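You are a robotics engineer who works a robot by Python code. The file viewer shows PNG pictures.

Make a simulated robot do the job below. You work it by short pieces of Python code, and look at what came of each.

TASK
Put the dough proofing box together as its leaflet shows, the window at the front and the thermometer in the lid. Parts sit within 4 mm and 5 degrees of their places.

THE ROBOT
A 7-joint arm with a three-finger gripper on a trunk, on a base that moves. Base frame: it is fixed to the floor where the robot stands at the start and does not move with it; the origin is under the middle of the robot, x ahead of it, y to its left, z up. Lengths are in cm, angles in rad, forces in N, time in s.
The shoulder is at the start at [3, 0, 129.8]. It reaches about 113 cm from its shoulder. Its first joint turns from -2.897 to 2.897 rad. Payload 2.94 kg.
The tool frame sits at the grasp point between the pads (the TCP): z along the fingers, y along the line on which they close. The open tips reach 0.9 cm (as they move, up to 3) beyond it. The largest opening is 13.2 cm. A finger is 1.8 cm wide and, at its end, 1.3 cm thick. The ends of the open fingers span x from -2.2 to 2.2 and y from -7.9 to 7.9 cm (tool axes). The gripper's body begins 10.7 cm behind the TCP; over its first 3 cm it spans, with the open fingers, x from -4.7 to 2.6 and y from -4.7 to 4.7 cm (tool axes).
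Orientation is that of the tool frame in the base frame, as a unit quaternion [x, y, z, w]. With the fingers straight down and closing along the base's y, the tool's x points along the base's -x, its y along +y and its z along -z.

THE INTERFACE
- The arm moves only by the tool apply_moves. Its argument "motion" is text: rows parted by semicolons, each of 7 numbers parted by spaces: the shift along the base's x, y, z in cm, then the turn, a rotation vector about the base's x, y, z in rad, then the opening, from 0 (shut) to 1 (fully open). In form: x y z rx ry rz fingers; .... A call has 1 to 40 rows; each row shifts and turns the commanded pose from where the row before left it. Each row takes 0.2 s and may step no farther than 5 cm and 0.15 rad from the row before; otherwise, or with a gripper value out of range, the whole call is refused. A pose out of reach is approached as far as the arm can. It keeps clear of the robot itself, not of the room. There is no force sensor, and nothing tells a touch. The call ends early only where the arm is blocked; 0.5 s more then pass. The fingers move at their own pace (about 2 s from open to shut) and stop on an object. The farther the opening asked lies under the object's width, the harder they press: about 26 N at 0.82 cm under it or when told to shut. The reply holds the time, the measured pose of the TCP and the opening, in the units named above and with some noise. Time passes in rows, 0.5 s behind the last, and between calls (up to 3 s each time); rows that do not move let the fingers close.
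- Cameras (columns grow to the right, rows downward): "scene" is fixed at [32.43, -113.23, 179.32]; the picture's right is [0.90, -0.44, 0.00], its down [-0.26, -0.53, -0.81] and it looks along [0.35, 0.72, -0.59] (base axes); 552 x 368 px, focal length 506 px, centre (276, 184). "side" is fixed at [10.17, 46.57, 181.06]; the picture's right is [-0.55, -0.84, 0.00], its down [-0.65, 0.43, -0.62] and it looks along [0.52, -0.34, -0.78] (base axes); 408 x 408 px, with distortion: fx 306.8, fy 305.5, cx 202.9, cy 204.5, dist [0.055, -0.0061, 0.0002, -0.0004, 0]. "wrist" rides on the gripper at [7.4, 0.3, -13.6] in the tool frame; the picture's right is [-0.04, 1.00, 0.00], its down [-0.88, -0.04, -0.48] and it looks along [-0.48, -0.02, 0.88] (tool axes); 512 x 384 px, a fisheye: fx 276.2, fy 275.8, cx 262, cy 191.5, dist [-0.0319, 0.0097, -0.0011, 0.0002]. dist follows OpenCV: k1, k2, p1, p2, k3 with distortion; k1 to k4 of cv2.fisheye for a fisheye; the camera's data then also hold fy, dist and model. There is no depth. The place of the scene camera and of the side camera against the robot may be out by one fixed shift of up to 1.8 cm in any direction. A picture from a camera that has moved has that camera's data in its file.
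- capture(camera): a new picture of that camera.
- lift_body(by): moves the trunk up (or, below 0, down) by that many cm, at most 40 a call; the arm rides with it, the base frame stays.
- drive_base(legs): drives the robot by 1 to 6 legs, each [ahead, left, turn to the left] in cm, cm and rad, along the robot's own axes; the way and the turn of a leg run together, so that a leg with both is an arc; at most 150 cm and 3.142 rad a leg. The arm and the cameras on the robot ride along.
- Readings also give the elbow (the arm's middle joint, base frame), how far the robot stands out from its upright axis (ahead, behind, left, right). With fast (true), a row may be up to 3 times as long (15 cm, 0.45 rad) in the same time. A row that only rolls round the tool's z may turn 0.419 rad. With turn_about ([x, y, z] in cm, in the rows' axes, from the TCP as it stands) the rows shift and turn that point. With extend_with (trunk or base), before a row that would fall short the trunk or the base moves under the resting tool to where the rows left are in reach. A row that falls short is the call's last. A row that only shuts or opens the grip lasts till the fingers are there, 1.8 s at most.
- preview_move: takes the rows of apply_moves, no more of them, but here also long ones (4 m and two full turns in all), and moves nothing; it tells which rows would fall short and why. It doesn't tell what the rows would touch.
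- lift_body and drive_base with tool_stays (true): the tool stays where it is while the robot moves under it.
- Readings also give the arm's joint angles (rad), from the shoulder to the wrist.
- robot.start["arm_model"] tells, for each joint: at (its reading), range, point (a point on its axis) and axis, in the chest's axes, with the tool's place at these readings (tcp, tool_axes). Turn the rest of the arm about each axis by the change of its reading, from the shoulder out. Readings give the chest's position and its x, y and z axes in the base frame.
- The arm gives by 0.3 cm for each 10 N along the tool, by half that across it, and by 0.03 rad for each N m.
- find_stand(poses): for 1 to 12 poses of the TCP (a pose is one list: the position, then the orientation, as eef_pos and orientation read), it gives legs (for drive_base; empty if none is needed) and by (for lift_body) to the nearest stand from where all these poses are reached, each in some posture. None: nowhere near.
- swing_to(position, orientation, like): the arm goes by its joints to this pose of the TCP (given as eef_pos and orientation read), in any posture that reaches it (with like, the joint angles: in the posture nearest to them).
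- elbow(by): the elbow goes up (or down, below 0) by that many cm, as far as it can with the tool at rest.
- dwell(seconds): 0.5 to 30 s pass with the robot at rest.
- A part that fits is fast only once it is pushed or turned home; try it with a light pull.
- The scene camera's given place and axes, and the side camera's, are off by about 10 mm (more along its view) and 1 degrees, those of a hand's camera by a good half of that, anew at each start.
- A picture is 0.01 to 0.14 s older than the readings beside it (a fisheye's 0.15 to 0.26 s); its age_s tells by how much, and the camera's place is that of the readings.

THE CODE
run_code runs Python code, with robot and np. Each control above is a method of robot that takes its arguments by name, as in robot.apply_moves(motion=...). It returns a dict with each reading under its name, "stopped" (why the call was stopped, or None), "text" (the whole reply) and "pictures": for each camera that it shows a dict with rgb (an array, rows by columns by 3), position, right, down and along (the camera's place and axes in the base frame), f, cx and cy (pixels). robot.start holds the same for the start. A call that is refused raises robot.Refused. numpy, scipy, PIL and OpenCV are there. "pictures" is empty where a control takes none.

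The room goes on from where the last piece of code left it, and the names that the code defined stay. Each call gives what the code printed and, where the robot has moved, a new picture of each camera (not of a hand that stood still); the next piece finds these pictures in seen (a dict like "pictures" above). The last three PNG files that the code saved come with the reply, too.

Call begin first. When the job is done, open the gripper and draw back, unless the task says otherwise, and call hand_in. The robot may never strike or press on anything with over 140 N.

Request:
begin()

```text
The code runs in /workdir/runs/start0.
t: 0.0
eef_pos: [39.36, -35.88, 107.26]
orientation: [0.001, 1.0, 0.001, 0.0]
opening: 13.2
joint angles: [0.78, 0.185, 0.579, 1.738, 0.002, 0.637, -0.782]
elbow: [19.21, -16.05, 165.09]
trunk travel left (down, up): [-36.1, 17.9]
robot x, y, heading: [0.17, -0.12, -0.0]
stands out: [46.0, 27.0, 27.1, 44.6]
chest position: [0.46, -0.28, 129.7]
chest axes: [[1.0, 0.0, -0.0033], [0.0, 1.0, 0.0018], [0.0033, -0.0018, 1.0]]
at 0 s; pictures: scene, wrist, side
```

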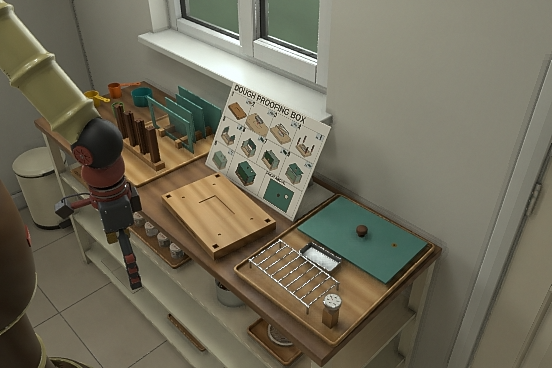

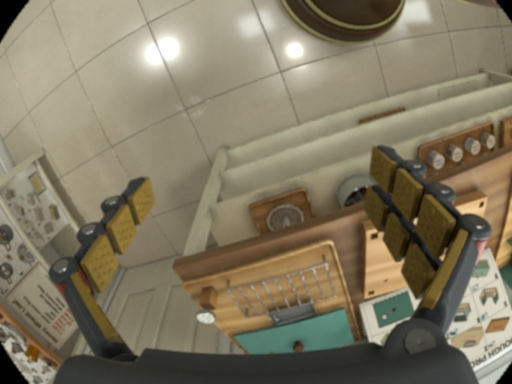

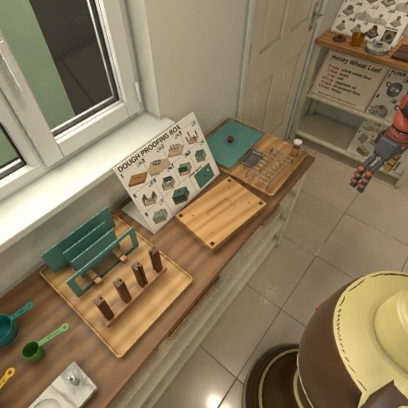

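```python
from PIL import Image
import cv2, json
print(robot.start.keys())
for k,v in robot.start.items():
    if k!='pictures': print(k, v)
for c,p in robot.start['pictures'].items():
    print(c, {k:v for k,v in p.items() if k!='rgb'})
def up(img,box=None,s=3,name='a.png'):
    if box is not None:
        img=img[box[1]:box[3],box[0]:box[2]]
    im=cv2.resize(img,None,fx=s,fy=s,interpolation=cv2.INTER_CUBIC)
    Image.fromarray(im).save(name)
P0=robot.start['pictures']
up(P0['scene']['rgb'],(60,60,460,368),3,'a.png')
up(P0['side']['rgb'],(20,90,330,380),4,'b.png')
up(P0['scene']['rgb'],(195,70,345,230),7,'c.png')
```

```text
dict_keys(['stopped', 'text', 't', 'eef_pos', 'orientation', 'opening', 'joint angles', 'elbow', 'trunk travel left (down, up)', 'robot x, y, heading', 'stands out', 'chest position', 'chest axes', 'pictures', 'arm_model'])
stopped None
text t: 0.0
eef_pos: [39.36, -35.88, 107.26]
orientation: [0.001, 1.0, 0.001, 0.0]
opening: 13.2
joint angles: [0.78, 0.185, 0.579, 1.738, 0.002, 0.637, -0.782]
elbow: [19.21, -16.05, 165.09]
trunk travel left (down, up): [-36.1, 17.9]
robot x, y, heading: [0.17, -0.12, -0.0]
stands out: [46.0, 27.0, 27.1, 44.6]
chest position: [0.46, -0.28, 129.7]
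chest axes: [[1.0, 0.0, -0.0033], [0.0, 1.0, 0.0018], [0.0033, -0.0018, 1.0]]
t 0.0
eef_pos [39.36, -35.88, 107.26]
orientation [0.001, 1.0, 0.001, 0.0]
opening 13.2
joint angles [0.78, 0.185, 0.579, 1.738, 0.002, 0.637, -0.782]
elbow [19.21, -16.05, 165.09]
trunk travel left (down, up) [-36.1, 17.9]
robot x, y, heading [0.17, -0.12, -0.0]
stands out [46.0, 27.0, 27.1, 44.6]
chest position [0.46, -0.28, 129.7]
chest axes [[1.0, 0.0, -0.0033], [0.0, 1.0, 0.0018], [0.0033, -0.0018, 1.0]]
arm_model {'at': [0.78069, 0.18553, 0.57875, 1.73782, 0.00157, 0.63722, -0.78191], 'range': [[-2.86234, 2.86234], [-1.46608, 2.05949], [-0.45379, 1.65806], [0.03491, 2.56563], [-2.86234, 2.86234], [-2.00713, 2.00713], [-3.00197, 3.00197]], 'point': [[2.64, 0.2, -17.68], [2.58, 0.23, 0.12], [5.44, -2.64, 22.11], [18.52, -15.62, 35.43], [26.51, -23.53, 27.35], [38.48, -35.35, 4.89], [38.52, -35.37, -2.11]], 'axis': [[0.0033, -0.0018, -1.0], [0.7038, 0.7104, 0.001], [0.7038, 0.7104, 0.001], [0.7038, 0.7104, 0.001], [0.4265, -0.4213, -0.8004], [0.7047, 0.7095, 0.002], [0.0054, -0.0026, -1.0]], 'slides': [False, False, False, False, False, False, False], 'tcp': [38.63, -35.42, -21.91], 'tool_axes': [[-1.0, 0.0, -0.0054], [0.0001, 1.0, -0.0026], [0.0054, -0.0026, -1.0]]}
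scene {'position': array([  32.43, -113.23,  179.32]), 'right': array([ 0.8987, -0.4385,  0.    ]), 'down': array([-0.2602, -0.5332, -0.805 ]), 'along': array([ 0.353 ,  0.7235, -0.5933]), 'f': 505.5, 'cx': 276.0, 'cy': 184.0, 'age_s': 0.083}
wrist {'position': array([ 32.08, -35.42, 120.87]), 'right': array([0.043 , 0.9991, 0.0011]), 'down': array([ 0.8793, -0.0384,  0.4747]), 'along': array([ 0.4743, -0.0194, -0.8801]), 'f': 276.2, 'cx': 262.0, 'cy': 191.5, 'fy': 275.8, 'dist': array([-0.0319,  0.0097, -0.0011,  0.0002]), 'model': 'fisheye', 'age_s': 0.174}
side {'position': array([ 10.17,  46.57, 181.06]), 'right': array([-0.548 , -0.8365,  0.    ]), 'down': array([-0.6539,  0.4284, -0.6235]), 'along': array([ 0.5216, -0.3417, -0.7818]), 'f': 306.8, 'cx': 202.9, 'cy': 204.5, 'fy': 305.5, 'dist': array([ 0.055 , -0.0061,  0.0002, -0.0004,  0.    ]), 'model': 'radial', 'age_s': 0.099}
at 0 s; pictures: a.png, b.png, c.png
```

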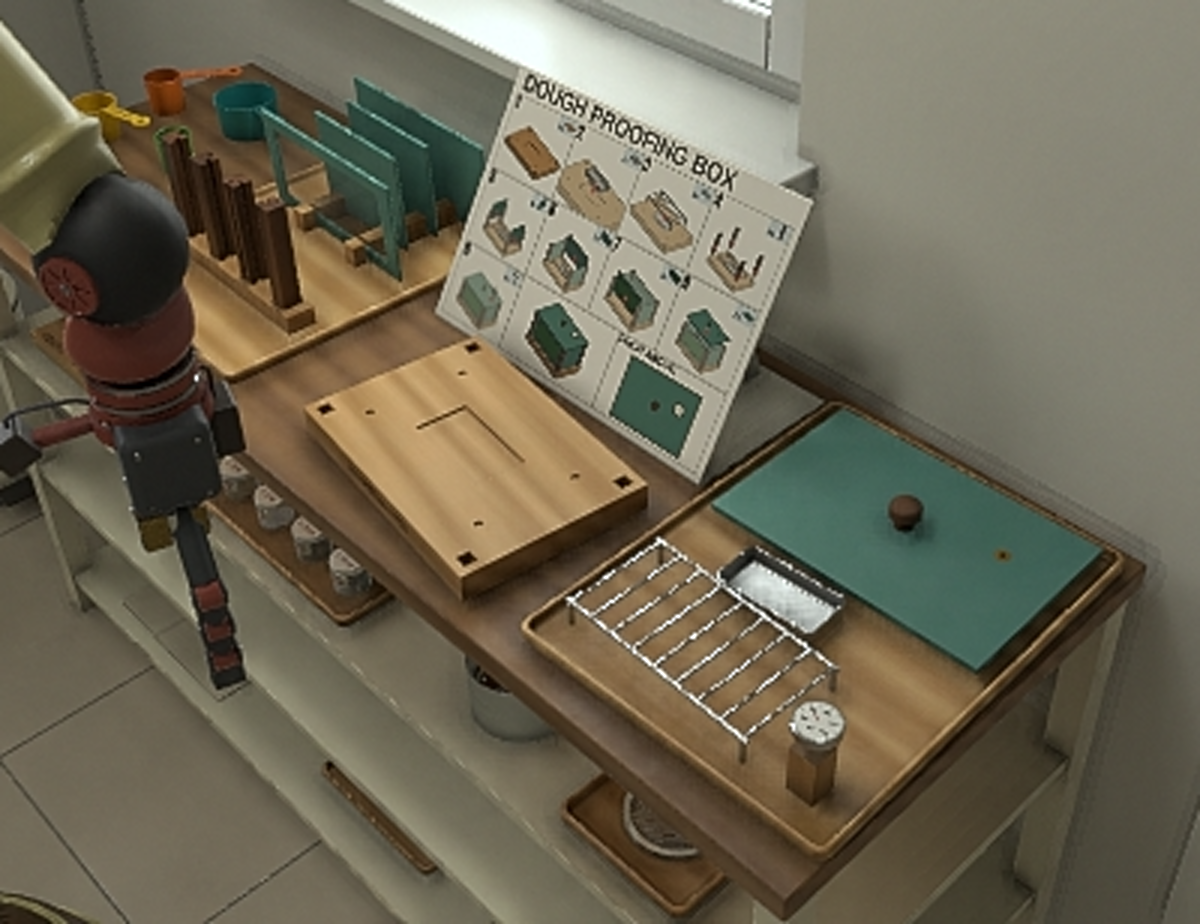

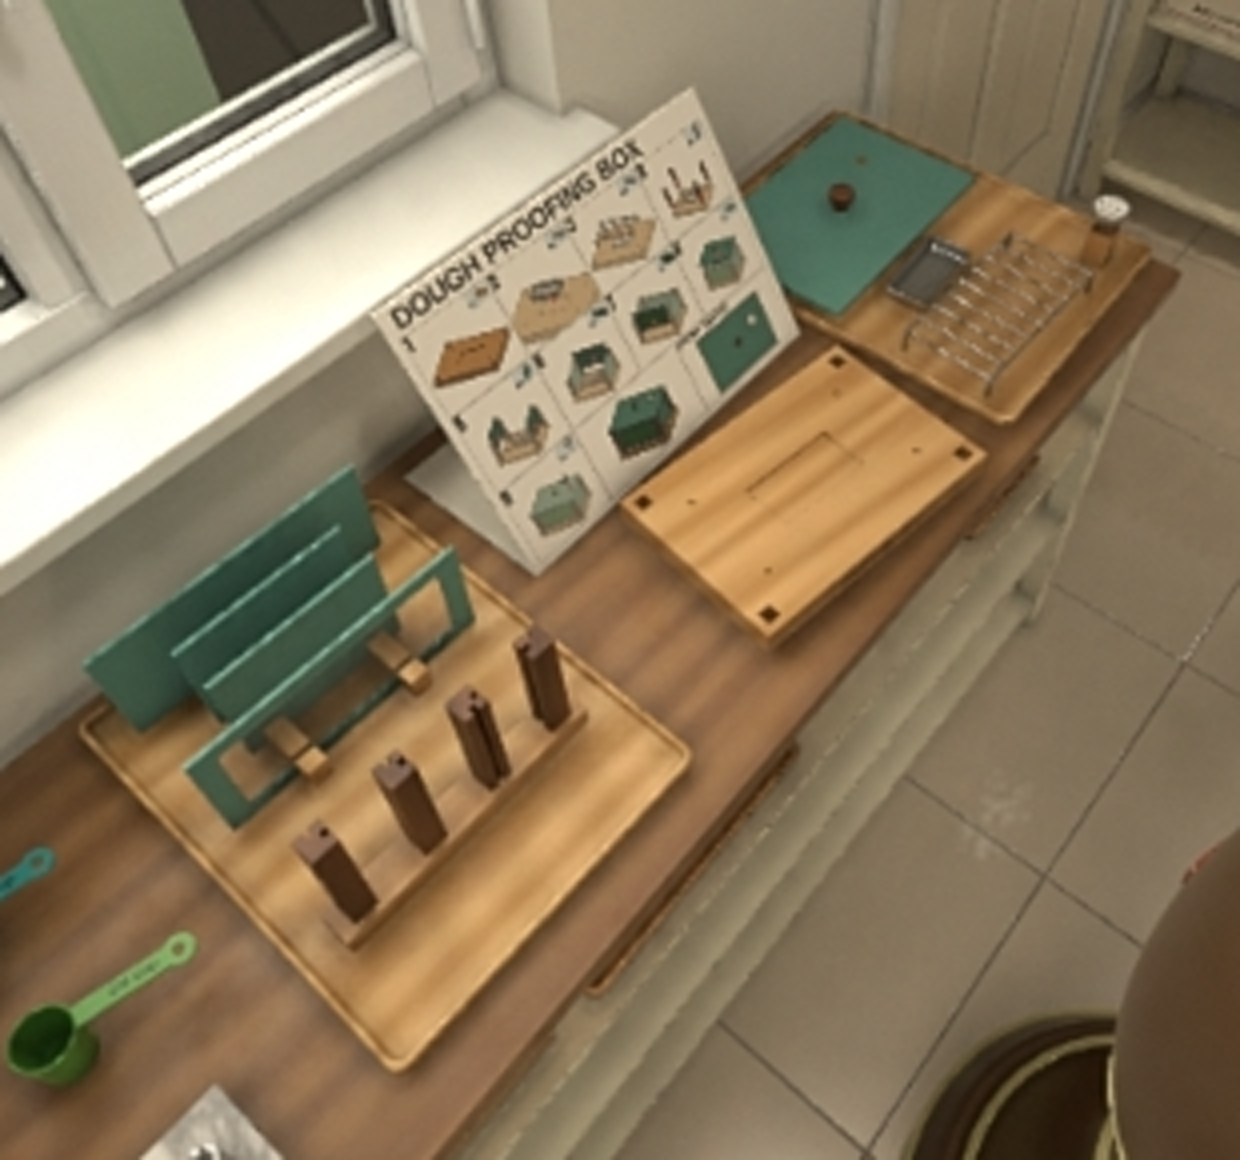

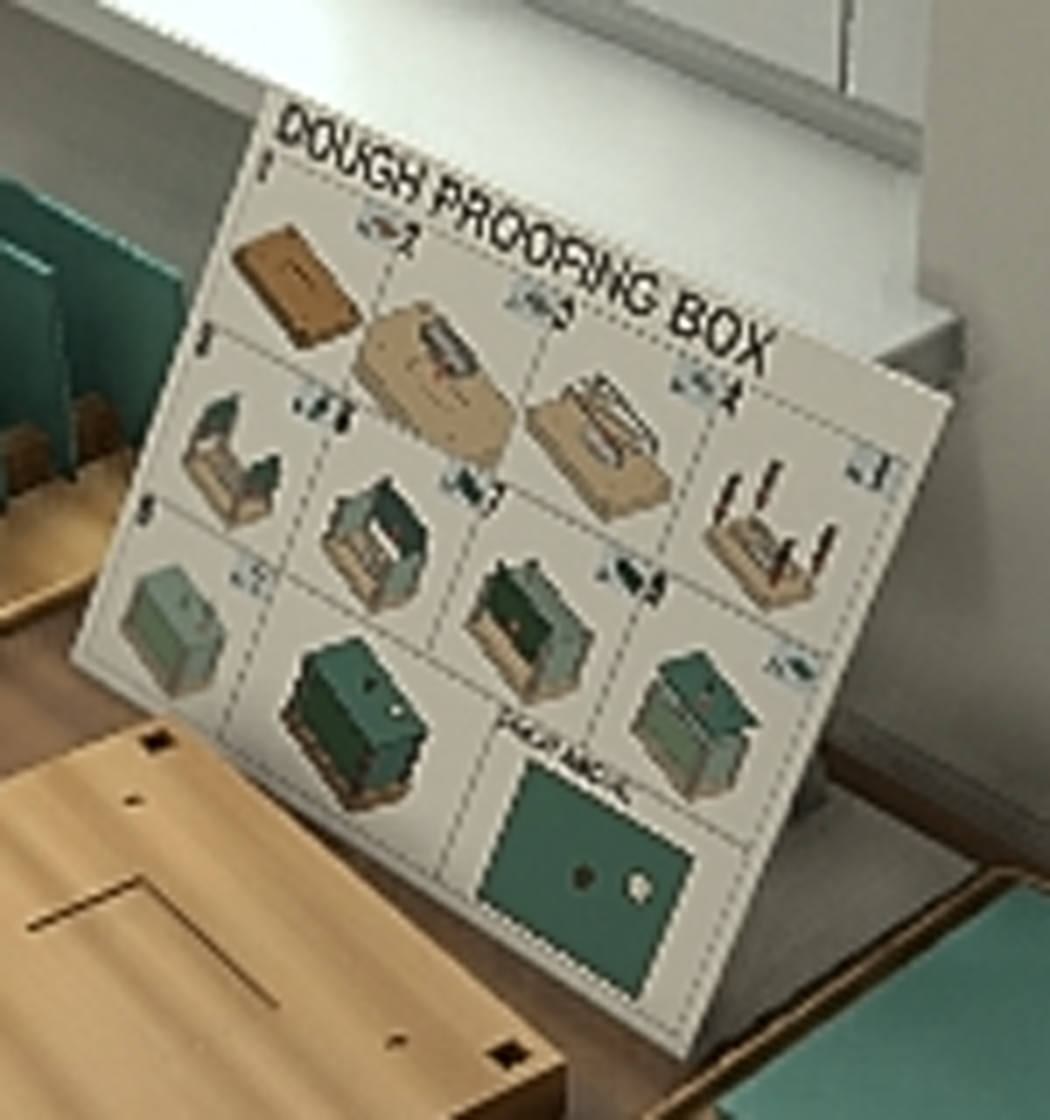

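```python
from scipy.spatial.transform import Rotation as Rot
np.set_printoptions(precision=3,suppress=True,linewidth=160)
def camK(p):
    return np.array([[p['f'],0,p['cx']],[0,p.get('fy',p['f']),p['cy']],[0,0,1.]])
def camR(p):  # columns right, down, along
    M=np.array([p['right'],p['down'],p['along']],float).T
    u,s,vt=np.linalg.svd(M); return u@vt
def unproj_cam(p,uv):
    uv=np.array(uv,float).reshape(-1,1,2)
    m=p.get('model')
    if m=='fisheye':
        x=(uv[:,0,0]-p['cx'])/p['f']; y=(uv[:,0,1]-p['cy'])/p['fy']
        td=np.hypot(x,y); th=td.copy(); k=p['dist']
        for i in range(20):
            th=td/(1+k[0]*th**2+k[1]*th**4+k[2]*th**6+k[3]*th**8)
        s=np.sin(th)/np.maximum(td,1e-9)
        return np.c_[x*s,y*s,np.cos(th)]
    elif m=='radial':
        n=cv2.undistortPoints(uv,camK(p),np.array(p['dist'],float))[:,0]
    else:
        n=(uv[:,0]-[p['cx'],p['cy']])/p['f']
    d=np.c_[n,np.ones(len(n))]; return d/np.linalg.norm(d,axis=1)[:,None]
def proj_cam(p,Xc):
    Xc=np.array(Xc,float).reshape(-1,3)
    m=p.get('model')
    if m=='fisheye':
        r=np.hypot(Xc[:,0],Xc[:,1]); th=np.arctan2(r,Xc[:,2]); k=p['dist']
        td=th*(1+k[0]*th**2+k[1]*th**4+k[2]*th**6+k[3]*th**8)
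        s=td/np.maximum(r,1e-9)
        return np.c_[p['f']*Xc[:,0]*s+p['cx'],p['fy']*Xc[:,1]*s+p['cy']]
    elif m=='radial':
        return cv2.projectPoints(Xc,np.zeros(3),np.zeros(3),camK(p),np.array(p['dist'],float))[0][:,0]
    return Xc[:,:2]/Xc[:,2:]*p['f']+[p['cx'],p['cy']]
def ray(p,uv):
    return np.array(p['position'],float), unproj_cam(p,uv)@camR(p).T
def proj(p,X):
    return proj_cam(p,(np.array(X,float).reshape(-1,3)-p['position'])@camR(p))
def onz(p,uv,z):
    o,d=ray(p,uv); t=(z-o[2])/d[:,2]; return o+d*t[:,None]
def tri(obs):
    A=np.zeros((3,3));b=np.zeros(3);rs=[]
    for p,uv in obs:
        o,d=ray(p,uv); d=d[0]; M=np.eye(3)-np.outer(d,d); A+=M;b+=M@o; rs.append((o,M))
    X=np.linalg.solve(A,b)
    return X,[round(float(np.linalg.norm(M@(X-o))),2) for o,M in rs]
sc=lambda x,y:((x+.5)/3-.5+60,(y+.5)/3-.5+60)
sd=lambda x,y:((x+.5)/4-.5+20,(y+.5)/4-.5+90)
pts={'hole FL':((325,408),(768,613)),'hole BL':((473,348),(643,500)),'hole BR':((623,482),(838,361)),'hole FR':((466,558),(962,453)),
'knob':((905,507),(840,194)),'lidhole':((1002,555),(861,160)),'thermo':((818,720),(1110,208)),
'leafTL':((520,65),(372,315)),'leafTR':((812,200),(692,87)),'leafBL':((437,315),(535,575)),'leafBR':((700,483),(802,335)),
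'post1':((272,203),(535,640)),'post2':((238,182),(470,702)),'post3':((205,157),(395,765)),'post4':((177,135),(316,838)),
'backTL':((355,79),(85,665)),'winTL':((260,107),(187,768)),'winTR':((393,190),(452,549)),'tableFR':((790,895),(1180,272))}
for k,(a,b) in pts.items():
    print(k,*tri([(P0['scene'],sc(*a)),(P0['side'],sd(*b))]))
```

```text
hole FL [57.009 11.65  84.685] [0.6, 0.6]
hole BL [74.214 14.715 84.91 ] [0.57, 0.57]
hole BR [ 79.184 -12.317  84.699] [0.38, 0.38]
hole FR [ 62.121 -15.378  84.457] [0.48, 0.48]
knob [100.645 -28.15   85.661] [0.25, 0.25]
lidhole [106.375 -35.788  83.681] [0.27, 0.27]
thermo [ 78.232 -49.199  89.402] [0.25, 0.25]
leafTL [ 87.571  31.431 108.145] [0.48, 0.48]
leafTR [100.913  -8.081 107.954] [0.2, 0.2]
leafBL [74.206 26.892 81.79 ] [0.59, 0.59]
leafBR [ 86.971 -13.052  81.948] [0.09, 0.09]
post1 [58.823 32.747 97.299] [0.5, 0.5]
post2 [56.747 39.232 97.168] [0.57, 0.57]
post3 [54.778 45.884 97.604] [0.68, 0.68]
post4 [52.942 52.533 97.58 ] [0.54, 0.54]
backTL [76.949 62.273 95.538] [0.54, 0.54]
winTL [63.885 58.43  96.133] [0.51, 0.51]
winTR [72.401 34.087 94.674] [0.25, 0.25]
tableFR [ 71.746 -56.776  80.94 ] [0.09, 0.09]
at 0 s; pictures: none, as the robot has not moved
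```

```python
rs=[robot.capture(camera='wrist') for i in range(6)]
for r in rs: print(r['t'],r['eef_pos'],r['orientation'],r['opening'],r['robot x, y, heading'],r['chest position'],r['pictures']['wrist']['position'],r['pictures']['wrist']['along'])
print(rs[0].keys())
def Rz(a): return Rot.from_rotvec([0,0,a]).as_matrix()
def Rx(a): return Rot.from_rotvec([a,0,0]).as_matrix()
def Ry(a): return Rot.from_rotvec([0,a,0]).as_matrix()
DOWN=np.diag([-1.,1,-1])
D=np.deg2rad
def Rd(yaw_deg,pitch_deg=0):  # pitch>0: fingers point away from the camera side (forward)
    return Rz(D(yaw_deg))@Ry(-D(pitch_deg))@DOWN
def pose_of(r): return np.array(r['eef_pos'],float),Rot.from_quat(r['orientation']).as_matrix()
S={'p':np.mean([r['eef_pos'] for r in rs],0),'R':Rot.from_quat([r['orientation'] for r in rs]).mean().as_matrix(),'g':1.0,'last':rs[-1]}
print(S['p'],S['R'])
def rows_to(p0,R0,p1,R1,g,step=4.0,astep=0.12):
    dp=np.array(p1,float)-p0; rv=Rot.from_matrix(R1@R0.T).as_rotvec()
    n=int(max(1,np.ceil(np.linalg.norm(dp)/step),np.ceil(np.linalg.norm(rv)/astep)))
    return [list(dp/n)+list(rv/n)+[g]]*n
def fmt(rows): return '; '.join(' '.join('%.5f'%v for v in r) for r in rows)
def preview(p,R):
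    r=robot.preview_move(motion=fmt(rows_to(S['p'],S['R'],p,R,S['g'],100,1.0))); print(r['text']); return r
CAMP=np.array([7.4,0.3,-13.6])
R=Rd(18,32)
n=np.array([-0.83,-0.27,0.48]); cam=np.array([87,9,95])+30*n
p=cam-R@CAMP; print(p,R@[-0.48,-0.02,0.88])
r=preview(p,R)
```

```text
Traceback (most recent call last):
  File "code3", line 3, in <module>
    for r in rs: print(r['t'],r['eef_pos'],r['orientation'],r['opening'],r['robot x, y, heading'],r['chest position'],r['pictures']['wrist']['position'],r['pictures']['wrist']['along'])
                       ~^^^^^
KeyError: 't'
at 0 s; pictures: none, as the robot has not moved
```

```python
print(rs[0].keys(), rs[0]['text'])
for r in rs: print(r['pictures']['wrist']['position'],r['pictures']['wrist']['along'],r['pictures']['wrist']['right'])
def Rz(a): return Rot.from_rotvec([0,0,a]).as_matrix()
def Rx(a): return Rot.from_rotvec([a,0,0]).as_matrix()
def Ry(a): return Rot.from_rotvec([0,a,0]).as_matrix()
DOWN=np.diag([-1.,1,-1])
D=np.deg2rad
def Rd(yaw_deg,pitch_deg=0):  # pitch>0: fingers point away from the camera side (forward)
    return Rz(D(yaw_deg))@Ry(-D(pitch_deg))@DOWN
def pose_of(r): return np.array(r['eef_pos'],float),Rot.from_quat(r['orientation']).as_matrix()
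rs=[robot.dwell(seconds=0.5) for i in range(6)]
for r in rs: print(r['t'],r['eef_pos'],r['orientation'],r['opening'],r['robot x, y, heading'],r['chest position'],r['joint angles'])
S={'p':np.mean([r['eef_pos'] for r in rs],0),'R':Rot.from_quat([r['orientation'] for r in rs]).mean().as_matrix(),'g':1.0,'last':rs[-1]}
print(S['p'],S['R'])
def rows_to(p0,R0,p1,R1,g,step=4.0,astep=0.12):
    dp=np.array(p1,float)-p0; rv=Rot.from_matrix(R1@R0.T).as_rotvec()
    n=int(max(1,np.ceil(np.linalg.norm(dp)/step),np.ceil(np.linalg.norm(rv)/astep)))
    return [list(dp/n)+list(rv/n)+[g]]*n
def fmt(rows): return '; '.join(' '.join('%.5f'%v for v in r) for r in rows)
def preview(p,R):
    r=robot.preview_move(motion=fmt(rows_to(S['p'],S['R'],p,R,S['g'],100,1.0))); print(r['text']); return r
CAMP=np.array([7.4,0.3,-13.6])
R=Rd(18,32)
n=np.array([-0.83,-0.27,0.48]); cam=np.array([87,9,95])+30*n
p=cam-R@CAMP; print(p,R@[-0.48,-0.02,0.88])
r=preview(p,R)
```

```text
dict_keys(['stopped', 'text', 'taken', 'pictures']) taken
[ 32.08 -35.42 120.87] [ 0.474 -0.019 -0.88 ] [0.043 0.999 0.001]
[ 32.08 -35.42 120.87] [ 0.474 -0.019 -0.88 ] [0.043 0.999 0.001]
[ 32.08 -35.42 120.87] [ 0.474 -0.019 -0.88 ] [0.043 0.999 0.001]
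[ 32.08 -35.42 120.87] [ 0.474 -0.019 -0.88 ] [0.043 0.999 0.001]
[ 32.08 -35.42 120.87] [ 0.474 -0.019 -0.88 ] [0.043 0.999 0.001]
[ 32.08 -35.42 120.87] [ 0.474 -0.019 -0.88 ] [0.043 0.999 0.001]
0.5 [39.33, -35.79, 107.23] [0.001, 1.0, 0.001, 0.0] 13.2 [0.17, -0.12, -0.0] [0.47, -0.29, 129.7] [0.782, 0.187, 0.578, 1.737, 0.002, 0.639, -0.782]
1.0 [39.39, -35.77, 107.31] [0.001, 1.0, 0.001, 0.0] 13.2 [0.17, -0.12, -0.0] [0.46, -0.28, 129.7] [0.78, 0.187, 0.578, 1.737, 0.002, 0.639, -0.782]
1.5 [39.39, -35.78, 107.3] [0.001, 1.0, 0.001, 0.0] 13.2 [0.17, -0.12, -0.0] [0.46, -0.28, 129.7] [0.78, 0.187, 0.578, 1.737, 0.002, 0.639, -0.782]
2.0 [39.39, -35.78, 107.3] [0.001, 1.0, 0.001, 0.0] 13.2 [0.17, -0.12, -0.0] [0.46, -0.28, 129.7] [0.78, 0.187, 0.578, 1.737, 0.002, 0.639, -0.782]
2.5 [39.39, -35.78, 107.31] [0.001, 1.0, 0.001, 0.0] 13.2 [0.17, -0.12, -0.0] [0.46, -0.28, 129.7] [0.78, 0.187, 0.578, 1.737, 0.002, 0.639, -0.782]
3.1 [39.39, -35.78, 107.3] [0.001, 1.0, 0.001, 0.0] 13.2 [0.17, -0.12, -0.0] [0.46, -0.28, 129.7] [0.78, 0.187, 0.578, 1.737, 0.002, 0.639, -0.782]
[ 39.38  -35.78  107.292] [[-1.     0.002  0.   ]
 [ 0.002  1.     0.002]
 [ 0.     0.002 -1.   ]]
[ 75.015   4.781 101.788] [ 0.837  0.251 -0.492]
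every row is in reach
at 3 s; pictures: scene, wrist, side
```

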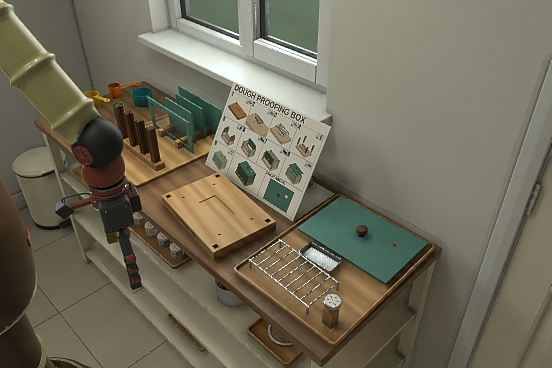

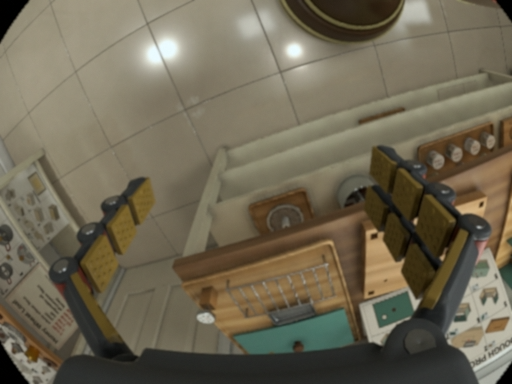

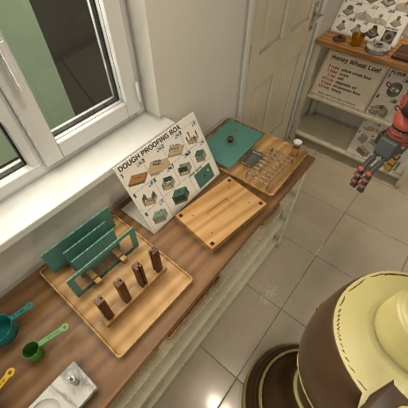

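```python
LOG=[]
def run_rows(rows,verbose=True,**kw):
    r=None
    for i in range(0,len(rows),40):
        ch=rows[i:i+40]
        r=robot.apply_moves(motion=fmt(ch),**kw)
        for q in ch:
            S['p']=S['p']+np.array(q[:3]); S['R']=Rot.from_rotvec(q[3:6]).as_matrix()@S['R']; S['g']=q[6]
        S['last']=r
        if r['stopped']:
            print('STOPPED',r['stopped']); print(r['text'])
            S['p'],S['R']=pose_of(r); break
    if verbose: report(r)
    return r
def report(r):
    p,R=pose_of(r)
    print('t',r['t'],'pos',p,'err',p-S['p'],'rot err deg',np.rad2deg(Rot.from_matrix(R@S['R'].T).as_rotvec()).round(2),'open',r['opening'],'q',r['joint angles'])
def goto(p=None,R=None,g=None,step=4.0,astep=0.12,verbose=True,**kw):
    p=S['p'] if p is None else np.array(p,float); R=S['R'] if R is None else R; g=S['g'] if g is None else g
    return run_rows(rows_to(S['p'],S['R'],p,R,g,step,astep),verbose,**kw)
def snap(cam='wrist',wait=True):
    if wait:
        S['last']=robot.dwell(seconds=0.5)
    p=dict(robot.capture(camera=cam)['pictures'][cam]); p['tp'],p['tR']=pose_of(S['last']); p['cp'],p['cR']=S['p'].copy(),S['R'].copy(); p['read']={k:v for k,v in S['last'].items() if k not in('pictures','text')}
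    return p
r=goto([60,-5,110],Rd(18,20))
r=goto(p,R)
print(r['text'], r['pictures'].keys())
L1=snap()
up(L1['rgb'][::-1,::-1],None,3,'a.png')
```

```text
t 6.2 pos [ 59.72  -4.88 110.5 ] err [-0.28  0.12  0.5 ] rot err deg [-0.27  0.02  0.06] open 13.2 q [0.161, 0.073, 0.651, 1.759, 0.436, 0.375, -0.862]
t 8.4 pos [ 75.01   5.07 101.74] err [-0.005  0.289 -0.048] rot err deg [-0.37  0.21 -0.14] open 13.2 q [-0.012, 0.304, 0.913, 1.258, 0.885, 0.197, -1.133]
t: 8.4
eef_pos: [75.01, 5.07, 101.74]
orientation: [-0.15, 0.95, 0.04, 0.27]
opening: 13.2
joint angles: [-0.012, 0.304, 0.913, 1.258, 0.885, 0.197, -1.133]
elbow: [31.91, 0.16, 154.77]
joints allow a turn about the tool's z of: [5.061, -2.443]
trunk travel left (down, up): [-36.1, 17.9]
robot x, y, heading: [0.17, -0.12, -0.0]
stands out: [78.5, 27.0, 27.6, 27.0]
chest position: [0.71, 0.16, 129.67]
chest axes: [[1.0, 0.0, -0.0053], [0.0, 1.0, -0.0011], [0.0053, 0.0011, 1.0]] dict_keys([])
at 9 s; pictures: scene, wrist, side, a.png
```

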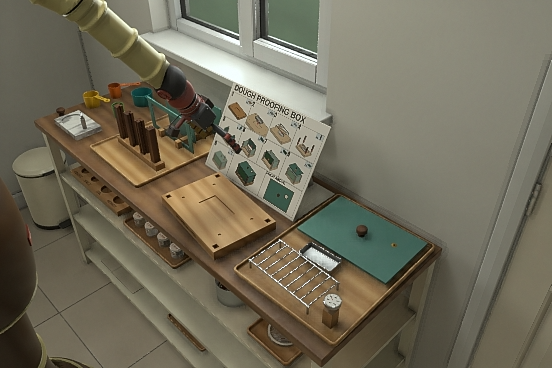

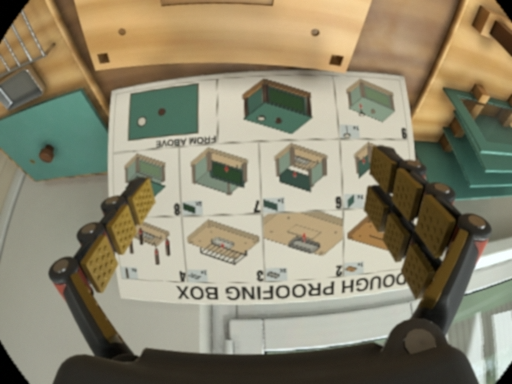

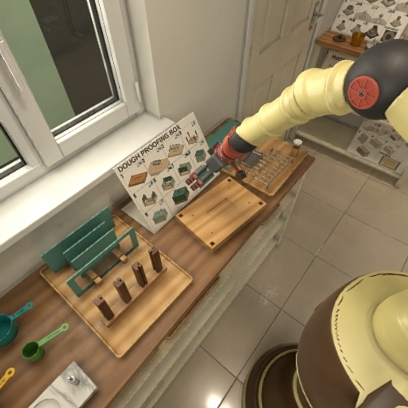

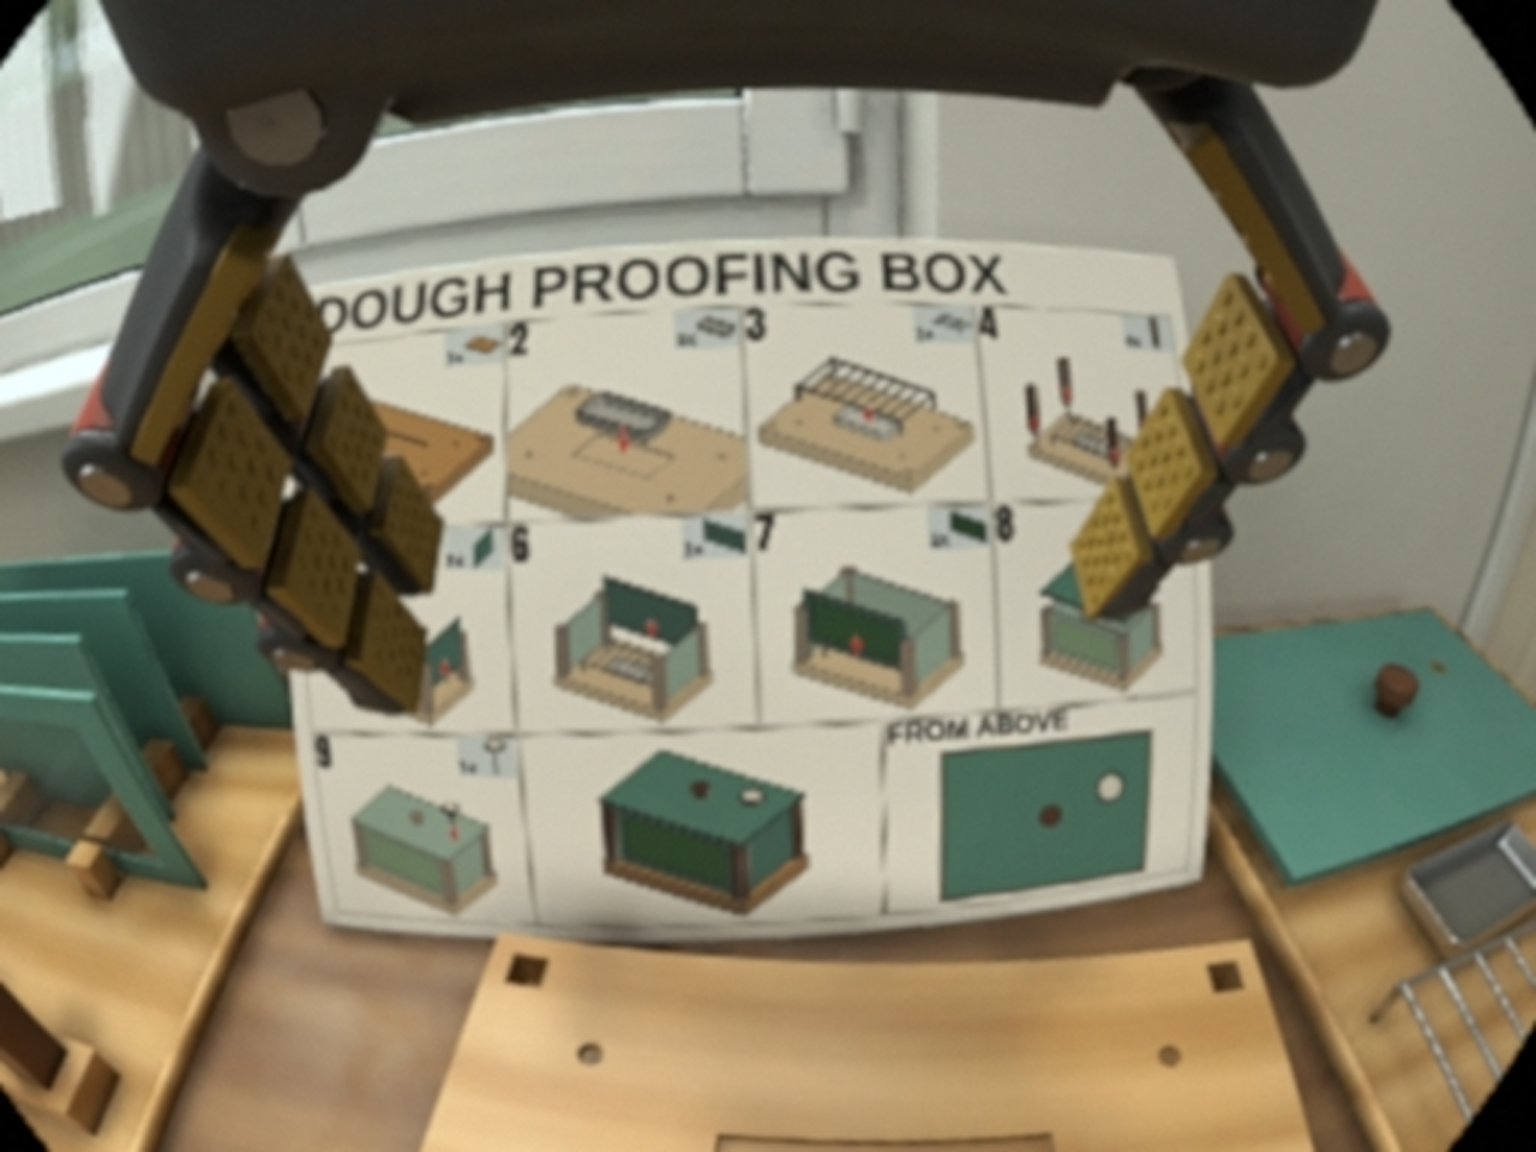

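```python
pL=S['p'].copy(); u=np.array([-0.305,0.952,0])
goto(pL-6*n+12*u); L2=snap()
goto(pL-6*n-13*u); L3=snap()
goto(pL-6*n); L4=snap()
def crop_rot(p,box,s,name):
    im=p['rgb'][::-1,::-1]; up(im,box,s,name)
crop_rot(L2,(120,40,400,360),4,'a.png');crop_rot(L3,(110,40,390,360),4,'b.png');crop_rot(L4,(110,40,390,360),4,'c.png')
```

```text
t 11.0 pos [75.96 18.22 99.07] err [-0.375  0.395  0.162] rot err deg [-0.17  0.13  0.03] open 13.2 q [-0.229, 0.522, 0.656, 1.358, 0.777, 0.063, -0.852]
t 14.0 pos [84.   -5.74 99.1 ] err [0.04  0.235 0.192] rot err deg [-0.2   0.13  0.14] open 13.2 q [0.152, 0.628, 0.714, 1.03, 0.77, 0.347, -1.145]
t 15.8 pos [79.84  6.63 99.12] err [-0.155  0.229  0.212] rot err deg [-0.29  0.22  0.  ] open 13.2 q [-0.035, 0.504, 0.794, 1.161, 0.813, 0.199, -1.044]
at 16 s; pictures: scene, wrist, side, a.png, b.png, c.png
```

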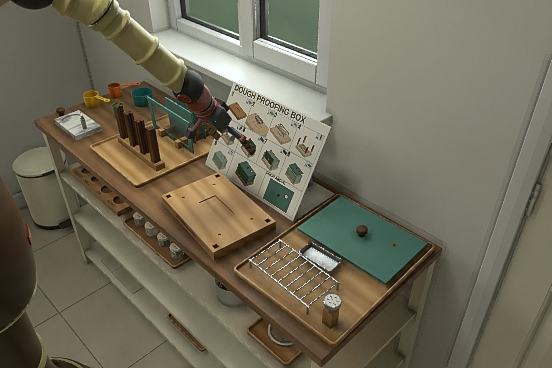

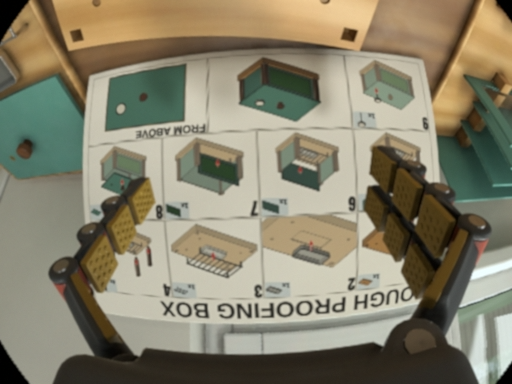

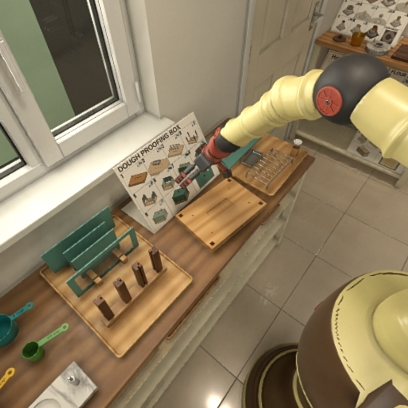

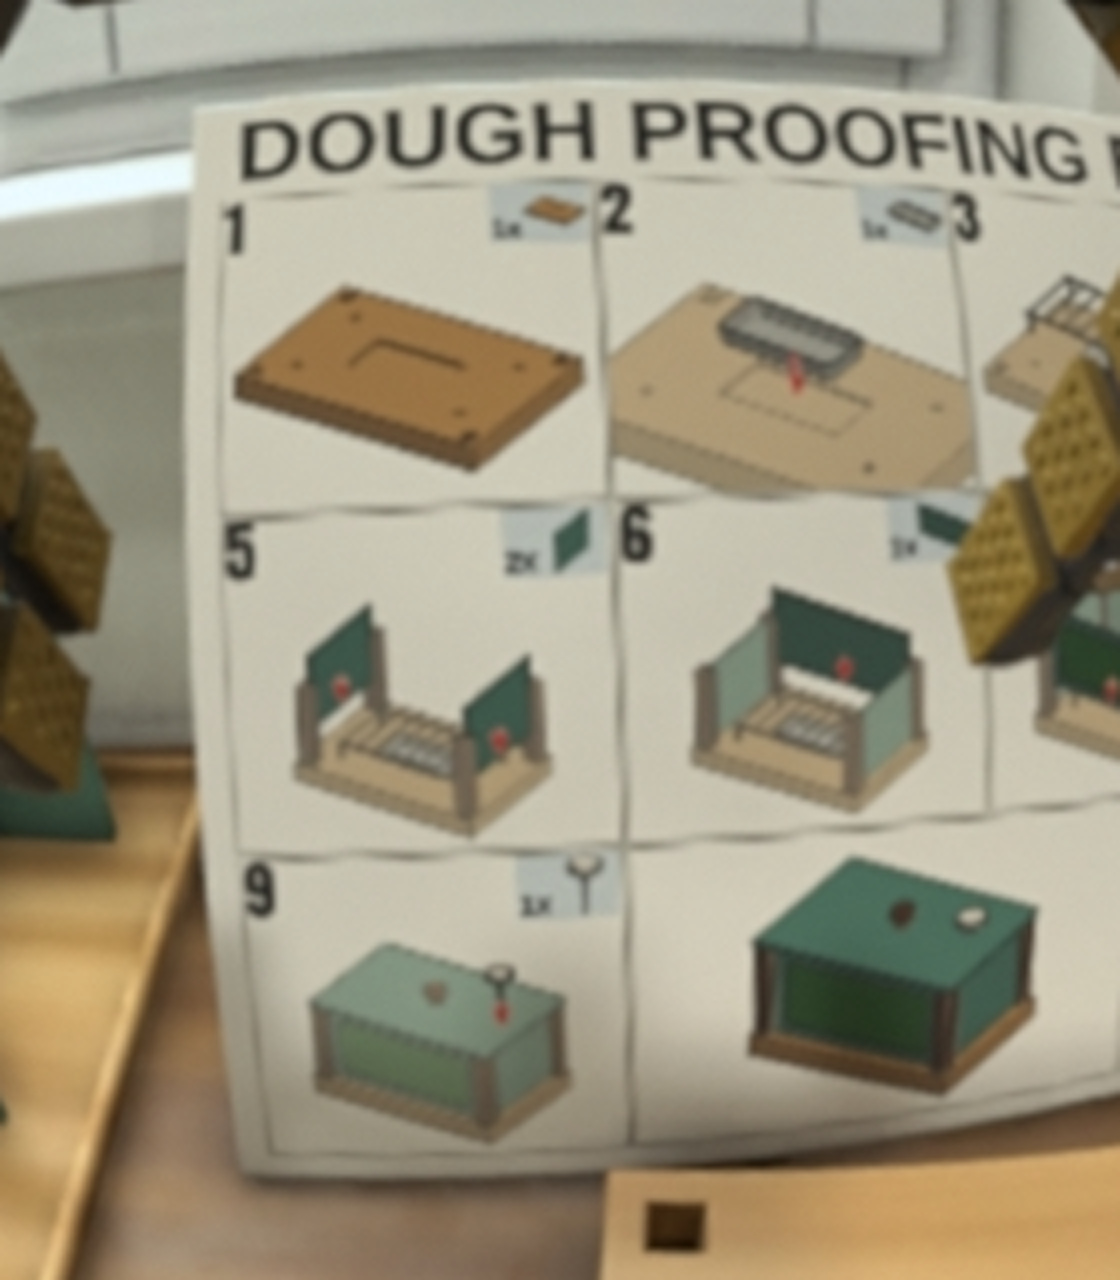

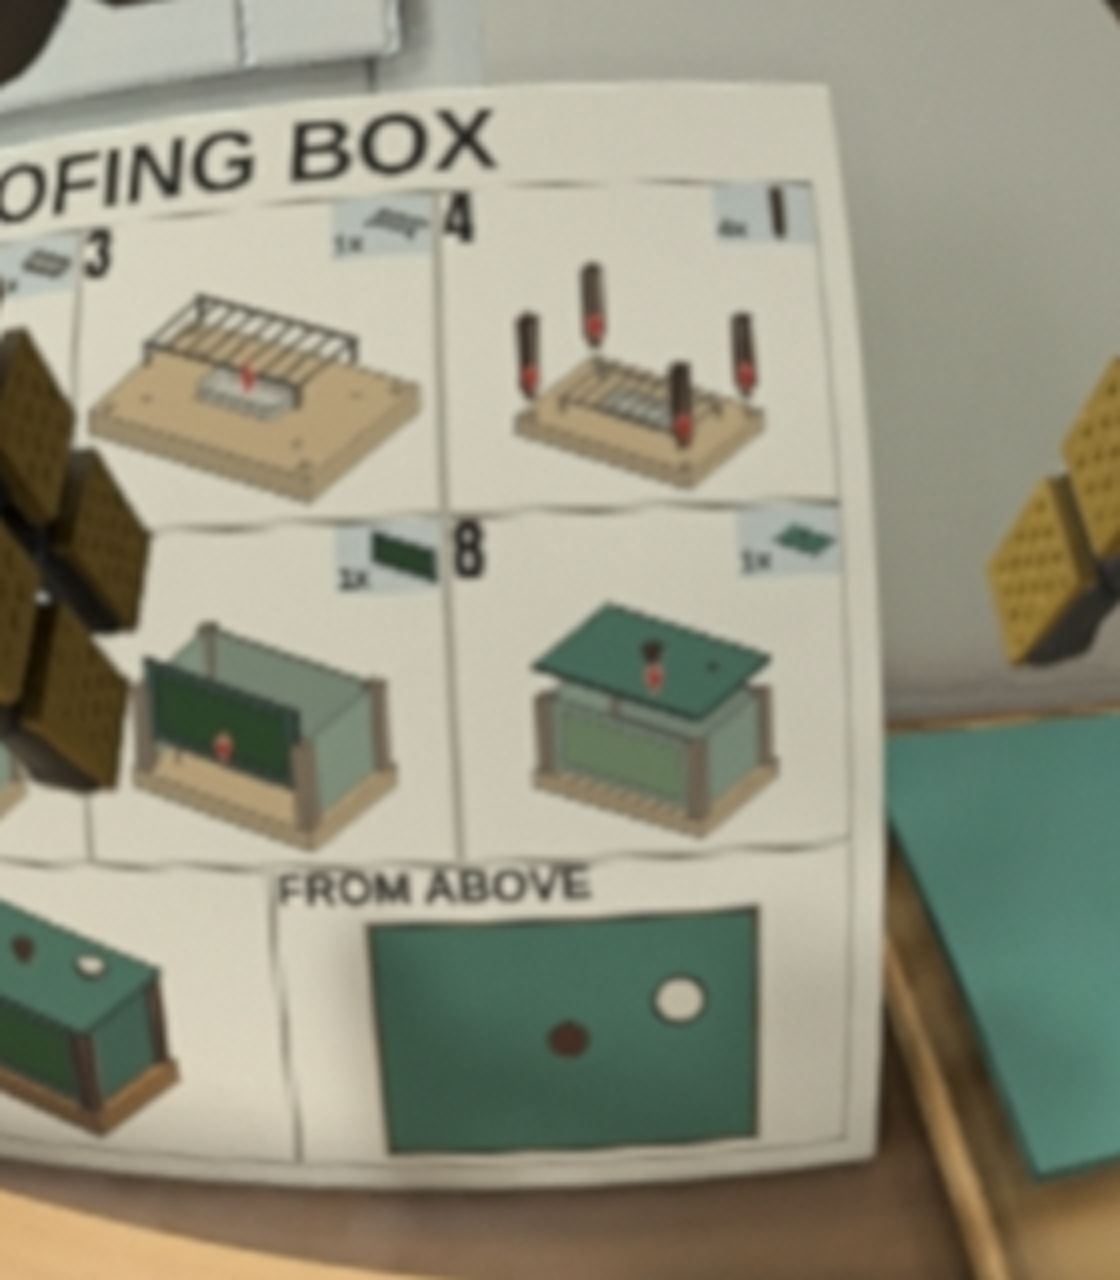

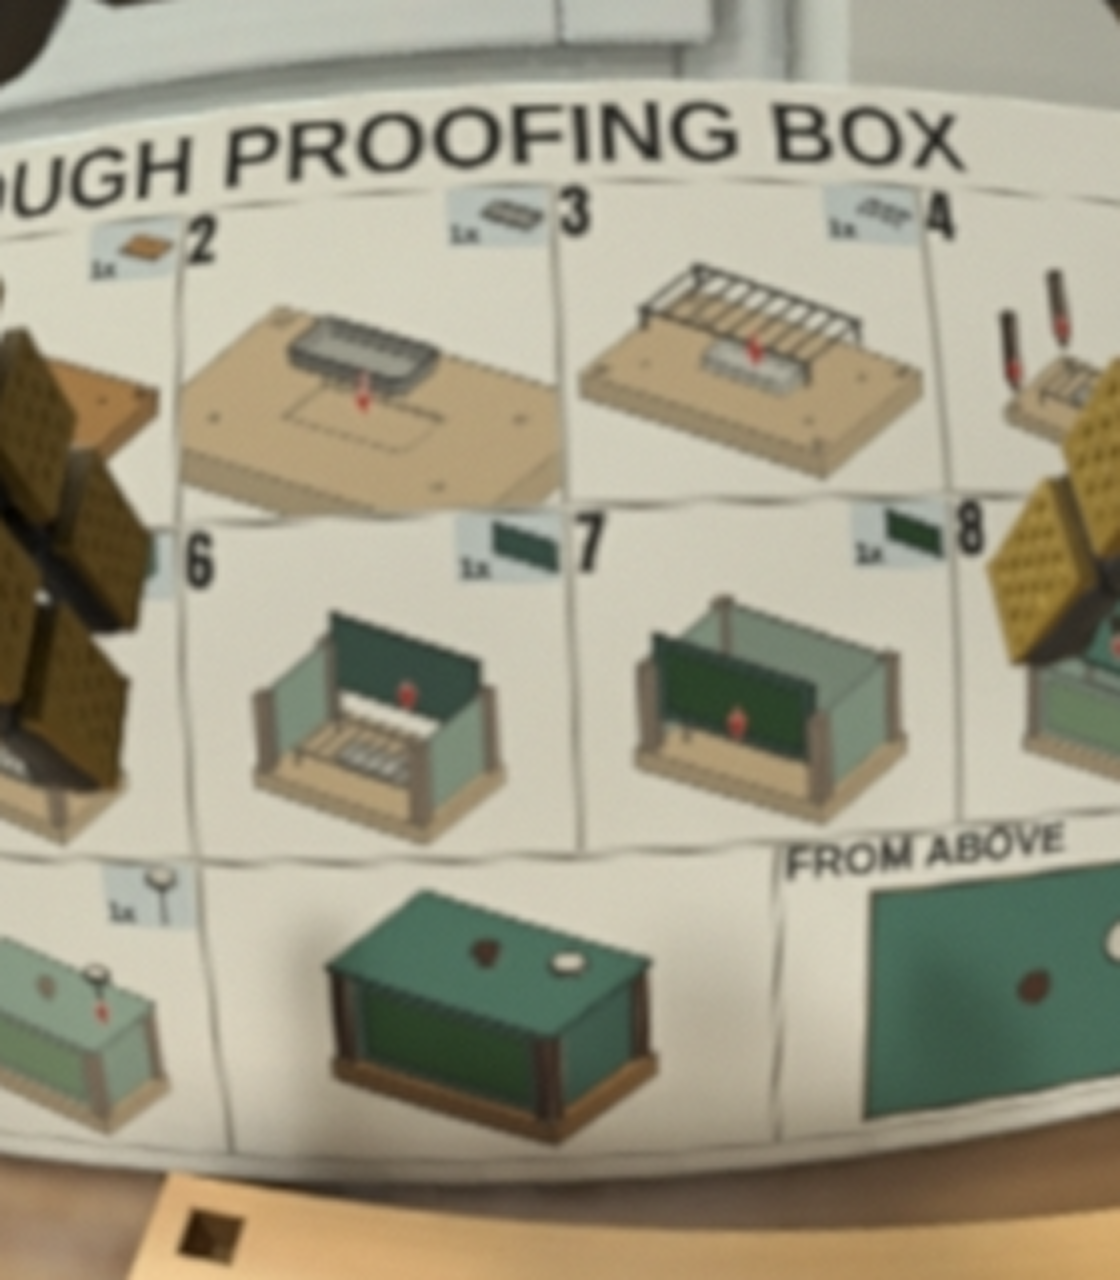

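```python
import pickle
a=robot.capture(camera='wrist')['pictures']['wrist']['rgb'].astype(float); b=robot.capture(camera='wrist')['pictures']['wrist']['rgb'].astype(float)
print('noise',np.std(a-b))
def snap(cam='wrist',wait=0.6,n=4):
    if wait:
        S['last']=robot.dwell(seconds=wait)
    ps=[robot.capture(camera=cam)['pictures'][cam] for i in range(n)]
    p=dict(ps[-1]); p['img']=np.mean([q['rgb'].astype(np.float32) for q in ps],0); p['rgb']=np.clip(p['img']+.5,0,255).astype(np.uint8)
    p['tp'],p['tR']=pose_of(S['last']); p['cp'],p['cR']=S['p'].copy(),S['R'].copy(); p['read']={k:v for k,v in S['last'].items() if k not in('pictures','text')}
    return p
ALONG=np.array([-0.474,-0.02,0.88]); ALONG/=np.linalg.norm(ALONG)
def view(T,d,yaw,pitch,**kw):
    R=Rd(yaw,pitch); p=np.array(T,float)-d*(R@ALONG)
    r=goto(p,R,**kw)
    return snap()
goto([68,0,104],Rd(10,0))
TB=np.array([68.,0,84.7])
V=[]
for d,yaw,pitch in [(14,10,0),(14,10,-25),(10,-35,-15),(14,-80,0),(10,-80,-25)]:
    V.append(view(TB,d,yaw,pitch))
def mosaic(ps,name='a.png',s=1.5,cols=2,flip=False):
    ims=[cv2.resize(p['rgb'] if isinstance(p,dict) else p,None,fx=s,fy=s,interpolation=cv2.INTER_CUBIC) for p in ps]
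    if flip: ims=[i[::-1,::-1] for i in ims]
    while len(ims)%cols: ims.append(ims[0]*0)
    Image.fromarray(np.vstack([np.hstack(ims[i:i+cols]) for i in range(0,len(ims),cols)])).save(name)
mosaic(V)
for v in V:
    print(v['tR'].T@(v['position']-v['tp']), Rot.from_matrix(v['tR'].T@camR(v)).as_rotvec(), v['read']['orientation'])
```

```text
noise 1.5248573633905123
t 17.8 pos [ 67.84   0.05 104.08] err [-0.16  0.05  0.08] rot err deg [ 0.13 -0.22  0.21] open 13.2 q [0.0, 0.592, 0.332, 1.468, 0.002, 0.74, -0.18]
t 18.9 pos [61.1  -0.86 97.12] err [-0.314  0.017  0.097] rot err deg [ 0.02 -0.23  0.21] open 13.2 q [0.016, 0.552, 0.445, 1.609, 0.0, 0.525, -0.195]
t 21.3 pos [67.    0.23 98.99] err [-0.156  0.094  0.316] rot err deg [-0.34  0.14  0.18] open 13.2 q [-0.03, 0.958, 0.211, 1.119, -0.068, 1.281, -0.113]
t 23.8 pos [66.12  1.58 94.63] err [-0.109  0.096  0.201] rot err deg [-0.14 -0.02  0.15] open 13.2 q [0.035, 0.829, 0.33, 1.295, 0.175, 0.909, 0.45]
t 27.0 pos [66.95  6.63 97.1 ] err [-0.173  0.044  0.077] rot err deg [-0.18  0.15  0.23] open 13.2 q [-0.103, 0.675, 0.379, 1.443, -0.002, 0.641, 1.496]
t 29.6 pos [67.77  0.69 94.7 ] err [-0.327  0.087  0.019] rot err deg [-0.06 -0.11  0.2 ] open 13.2 q [0.157, 0.815, 0.375, 1.3, 0.55, 0.876, 0.829]
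[  7.181   0.371 -13.714] [-0.382 -0.399  1.578] [-0.089, 0.996, 0.0, 0.001]
[  7.28    0.271 -13.618] [-0.386 -0.399  1.577] [-0.086, 0.972, -0.022, -0.217]
[  7.267   0.49  -13.585] [-0.385 -0.401  1.577] [0.296, 0.946, 0.037, -0.125]
[  7.43    0.543 -13.631] [-0.384 -0.398  1.577] [0.641, 0.767, -0.002, 0.0]
[  7.445   0.472 -13.752] [-0.381 -0.398  1.578] [0.626, 0.749, 0.139, -0.165]
at 30 s; pictures: scene, wrist, side, a.png
```

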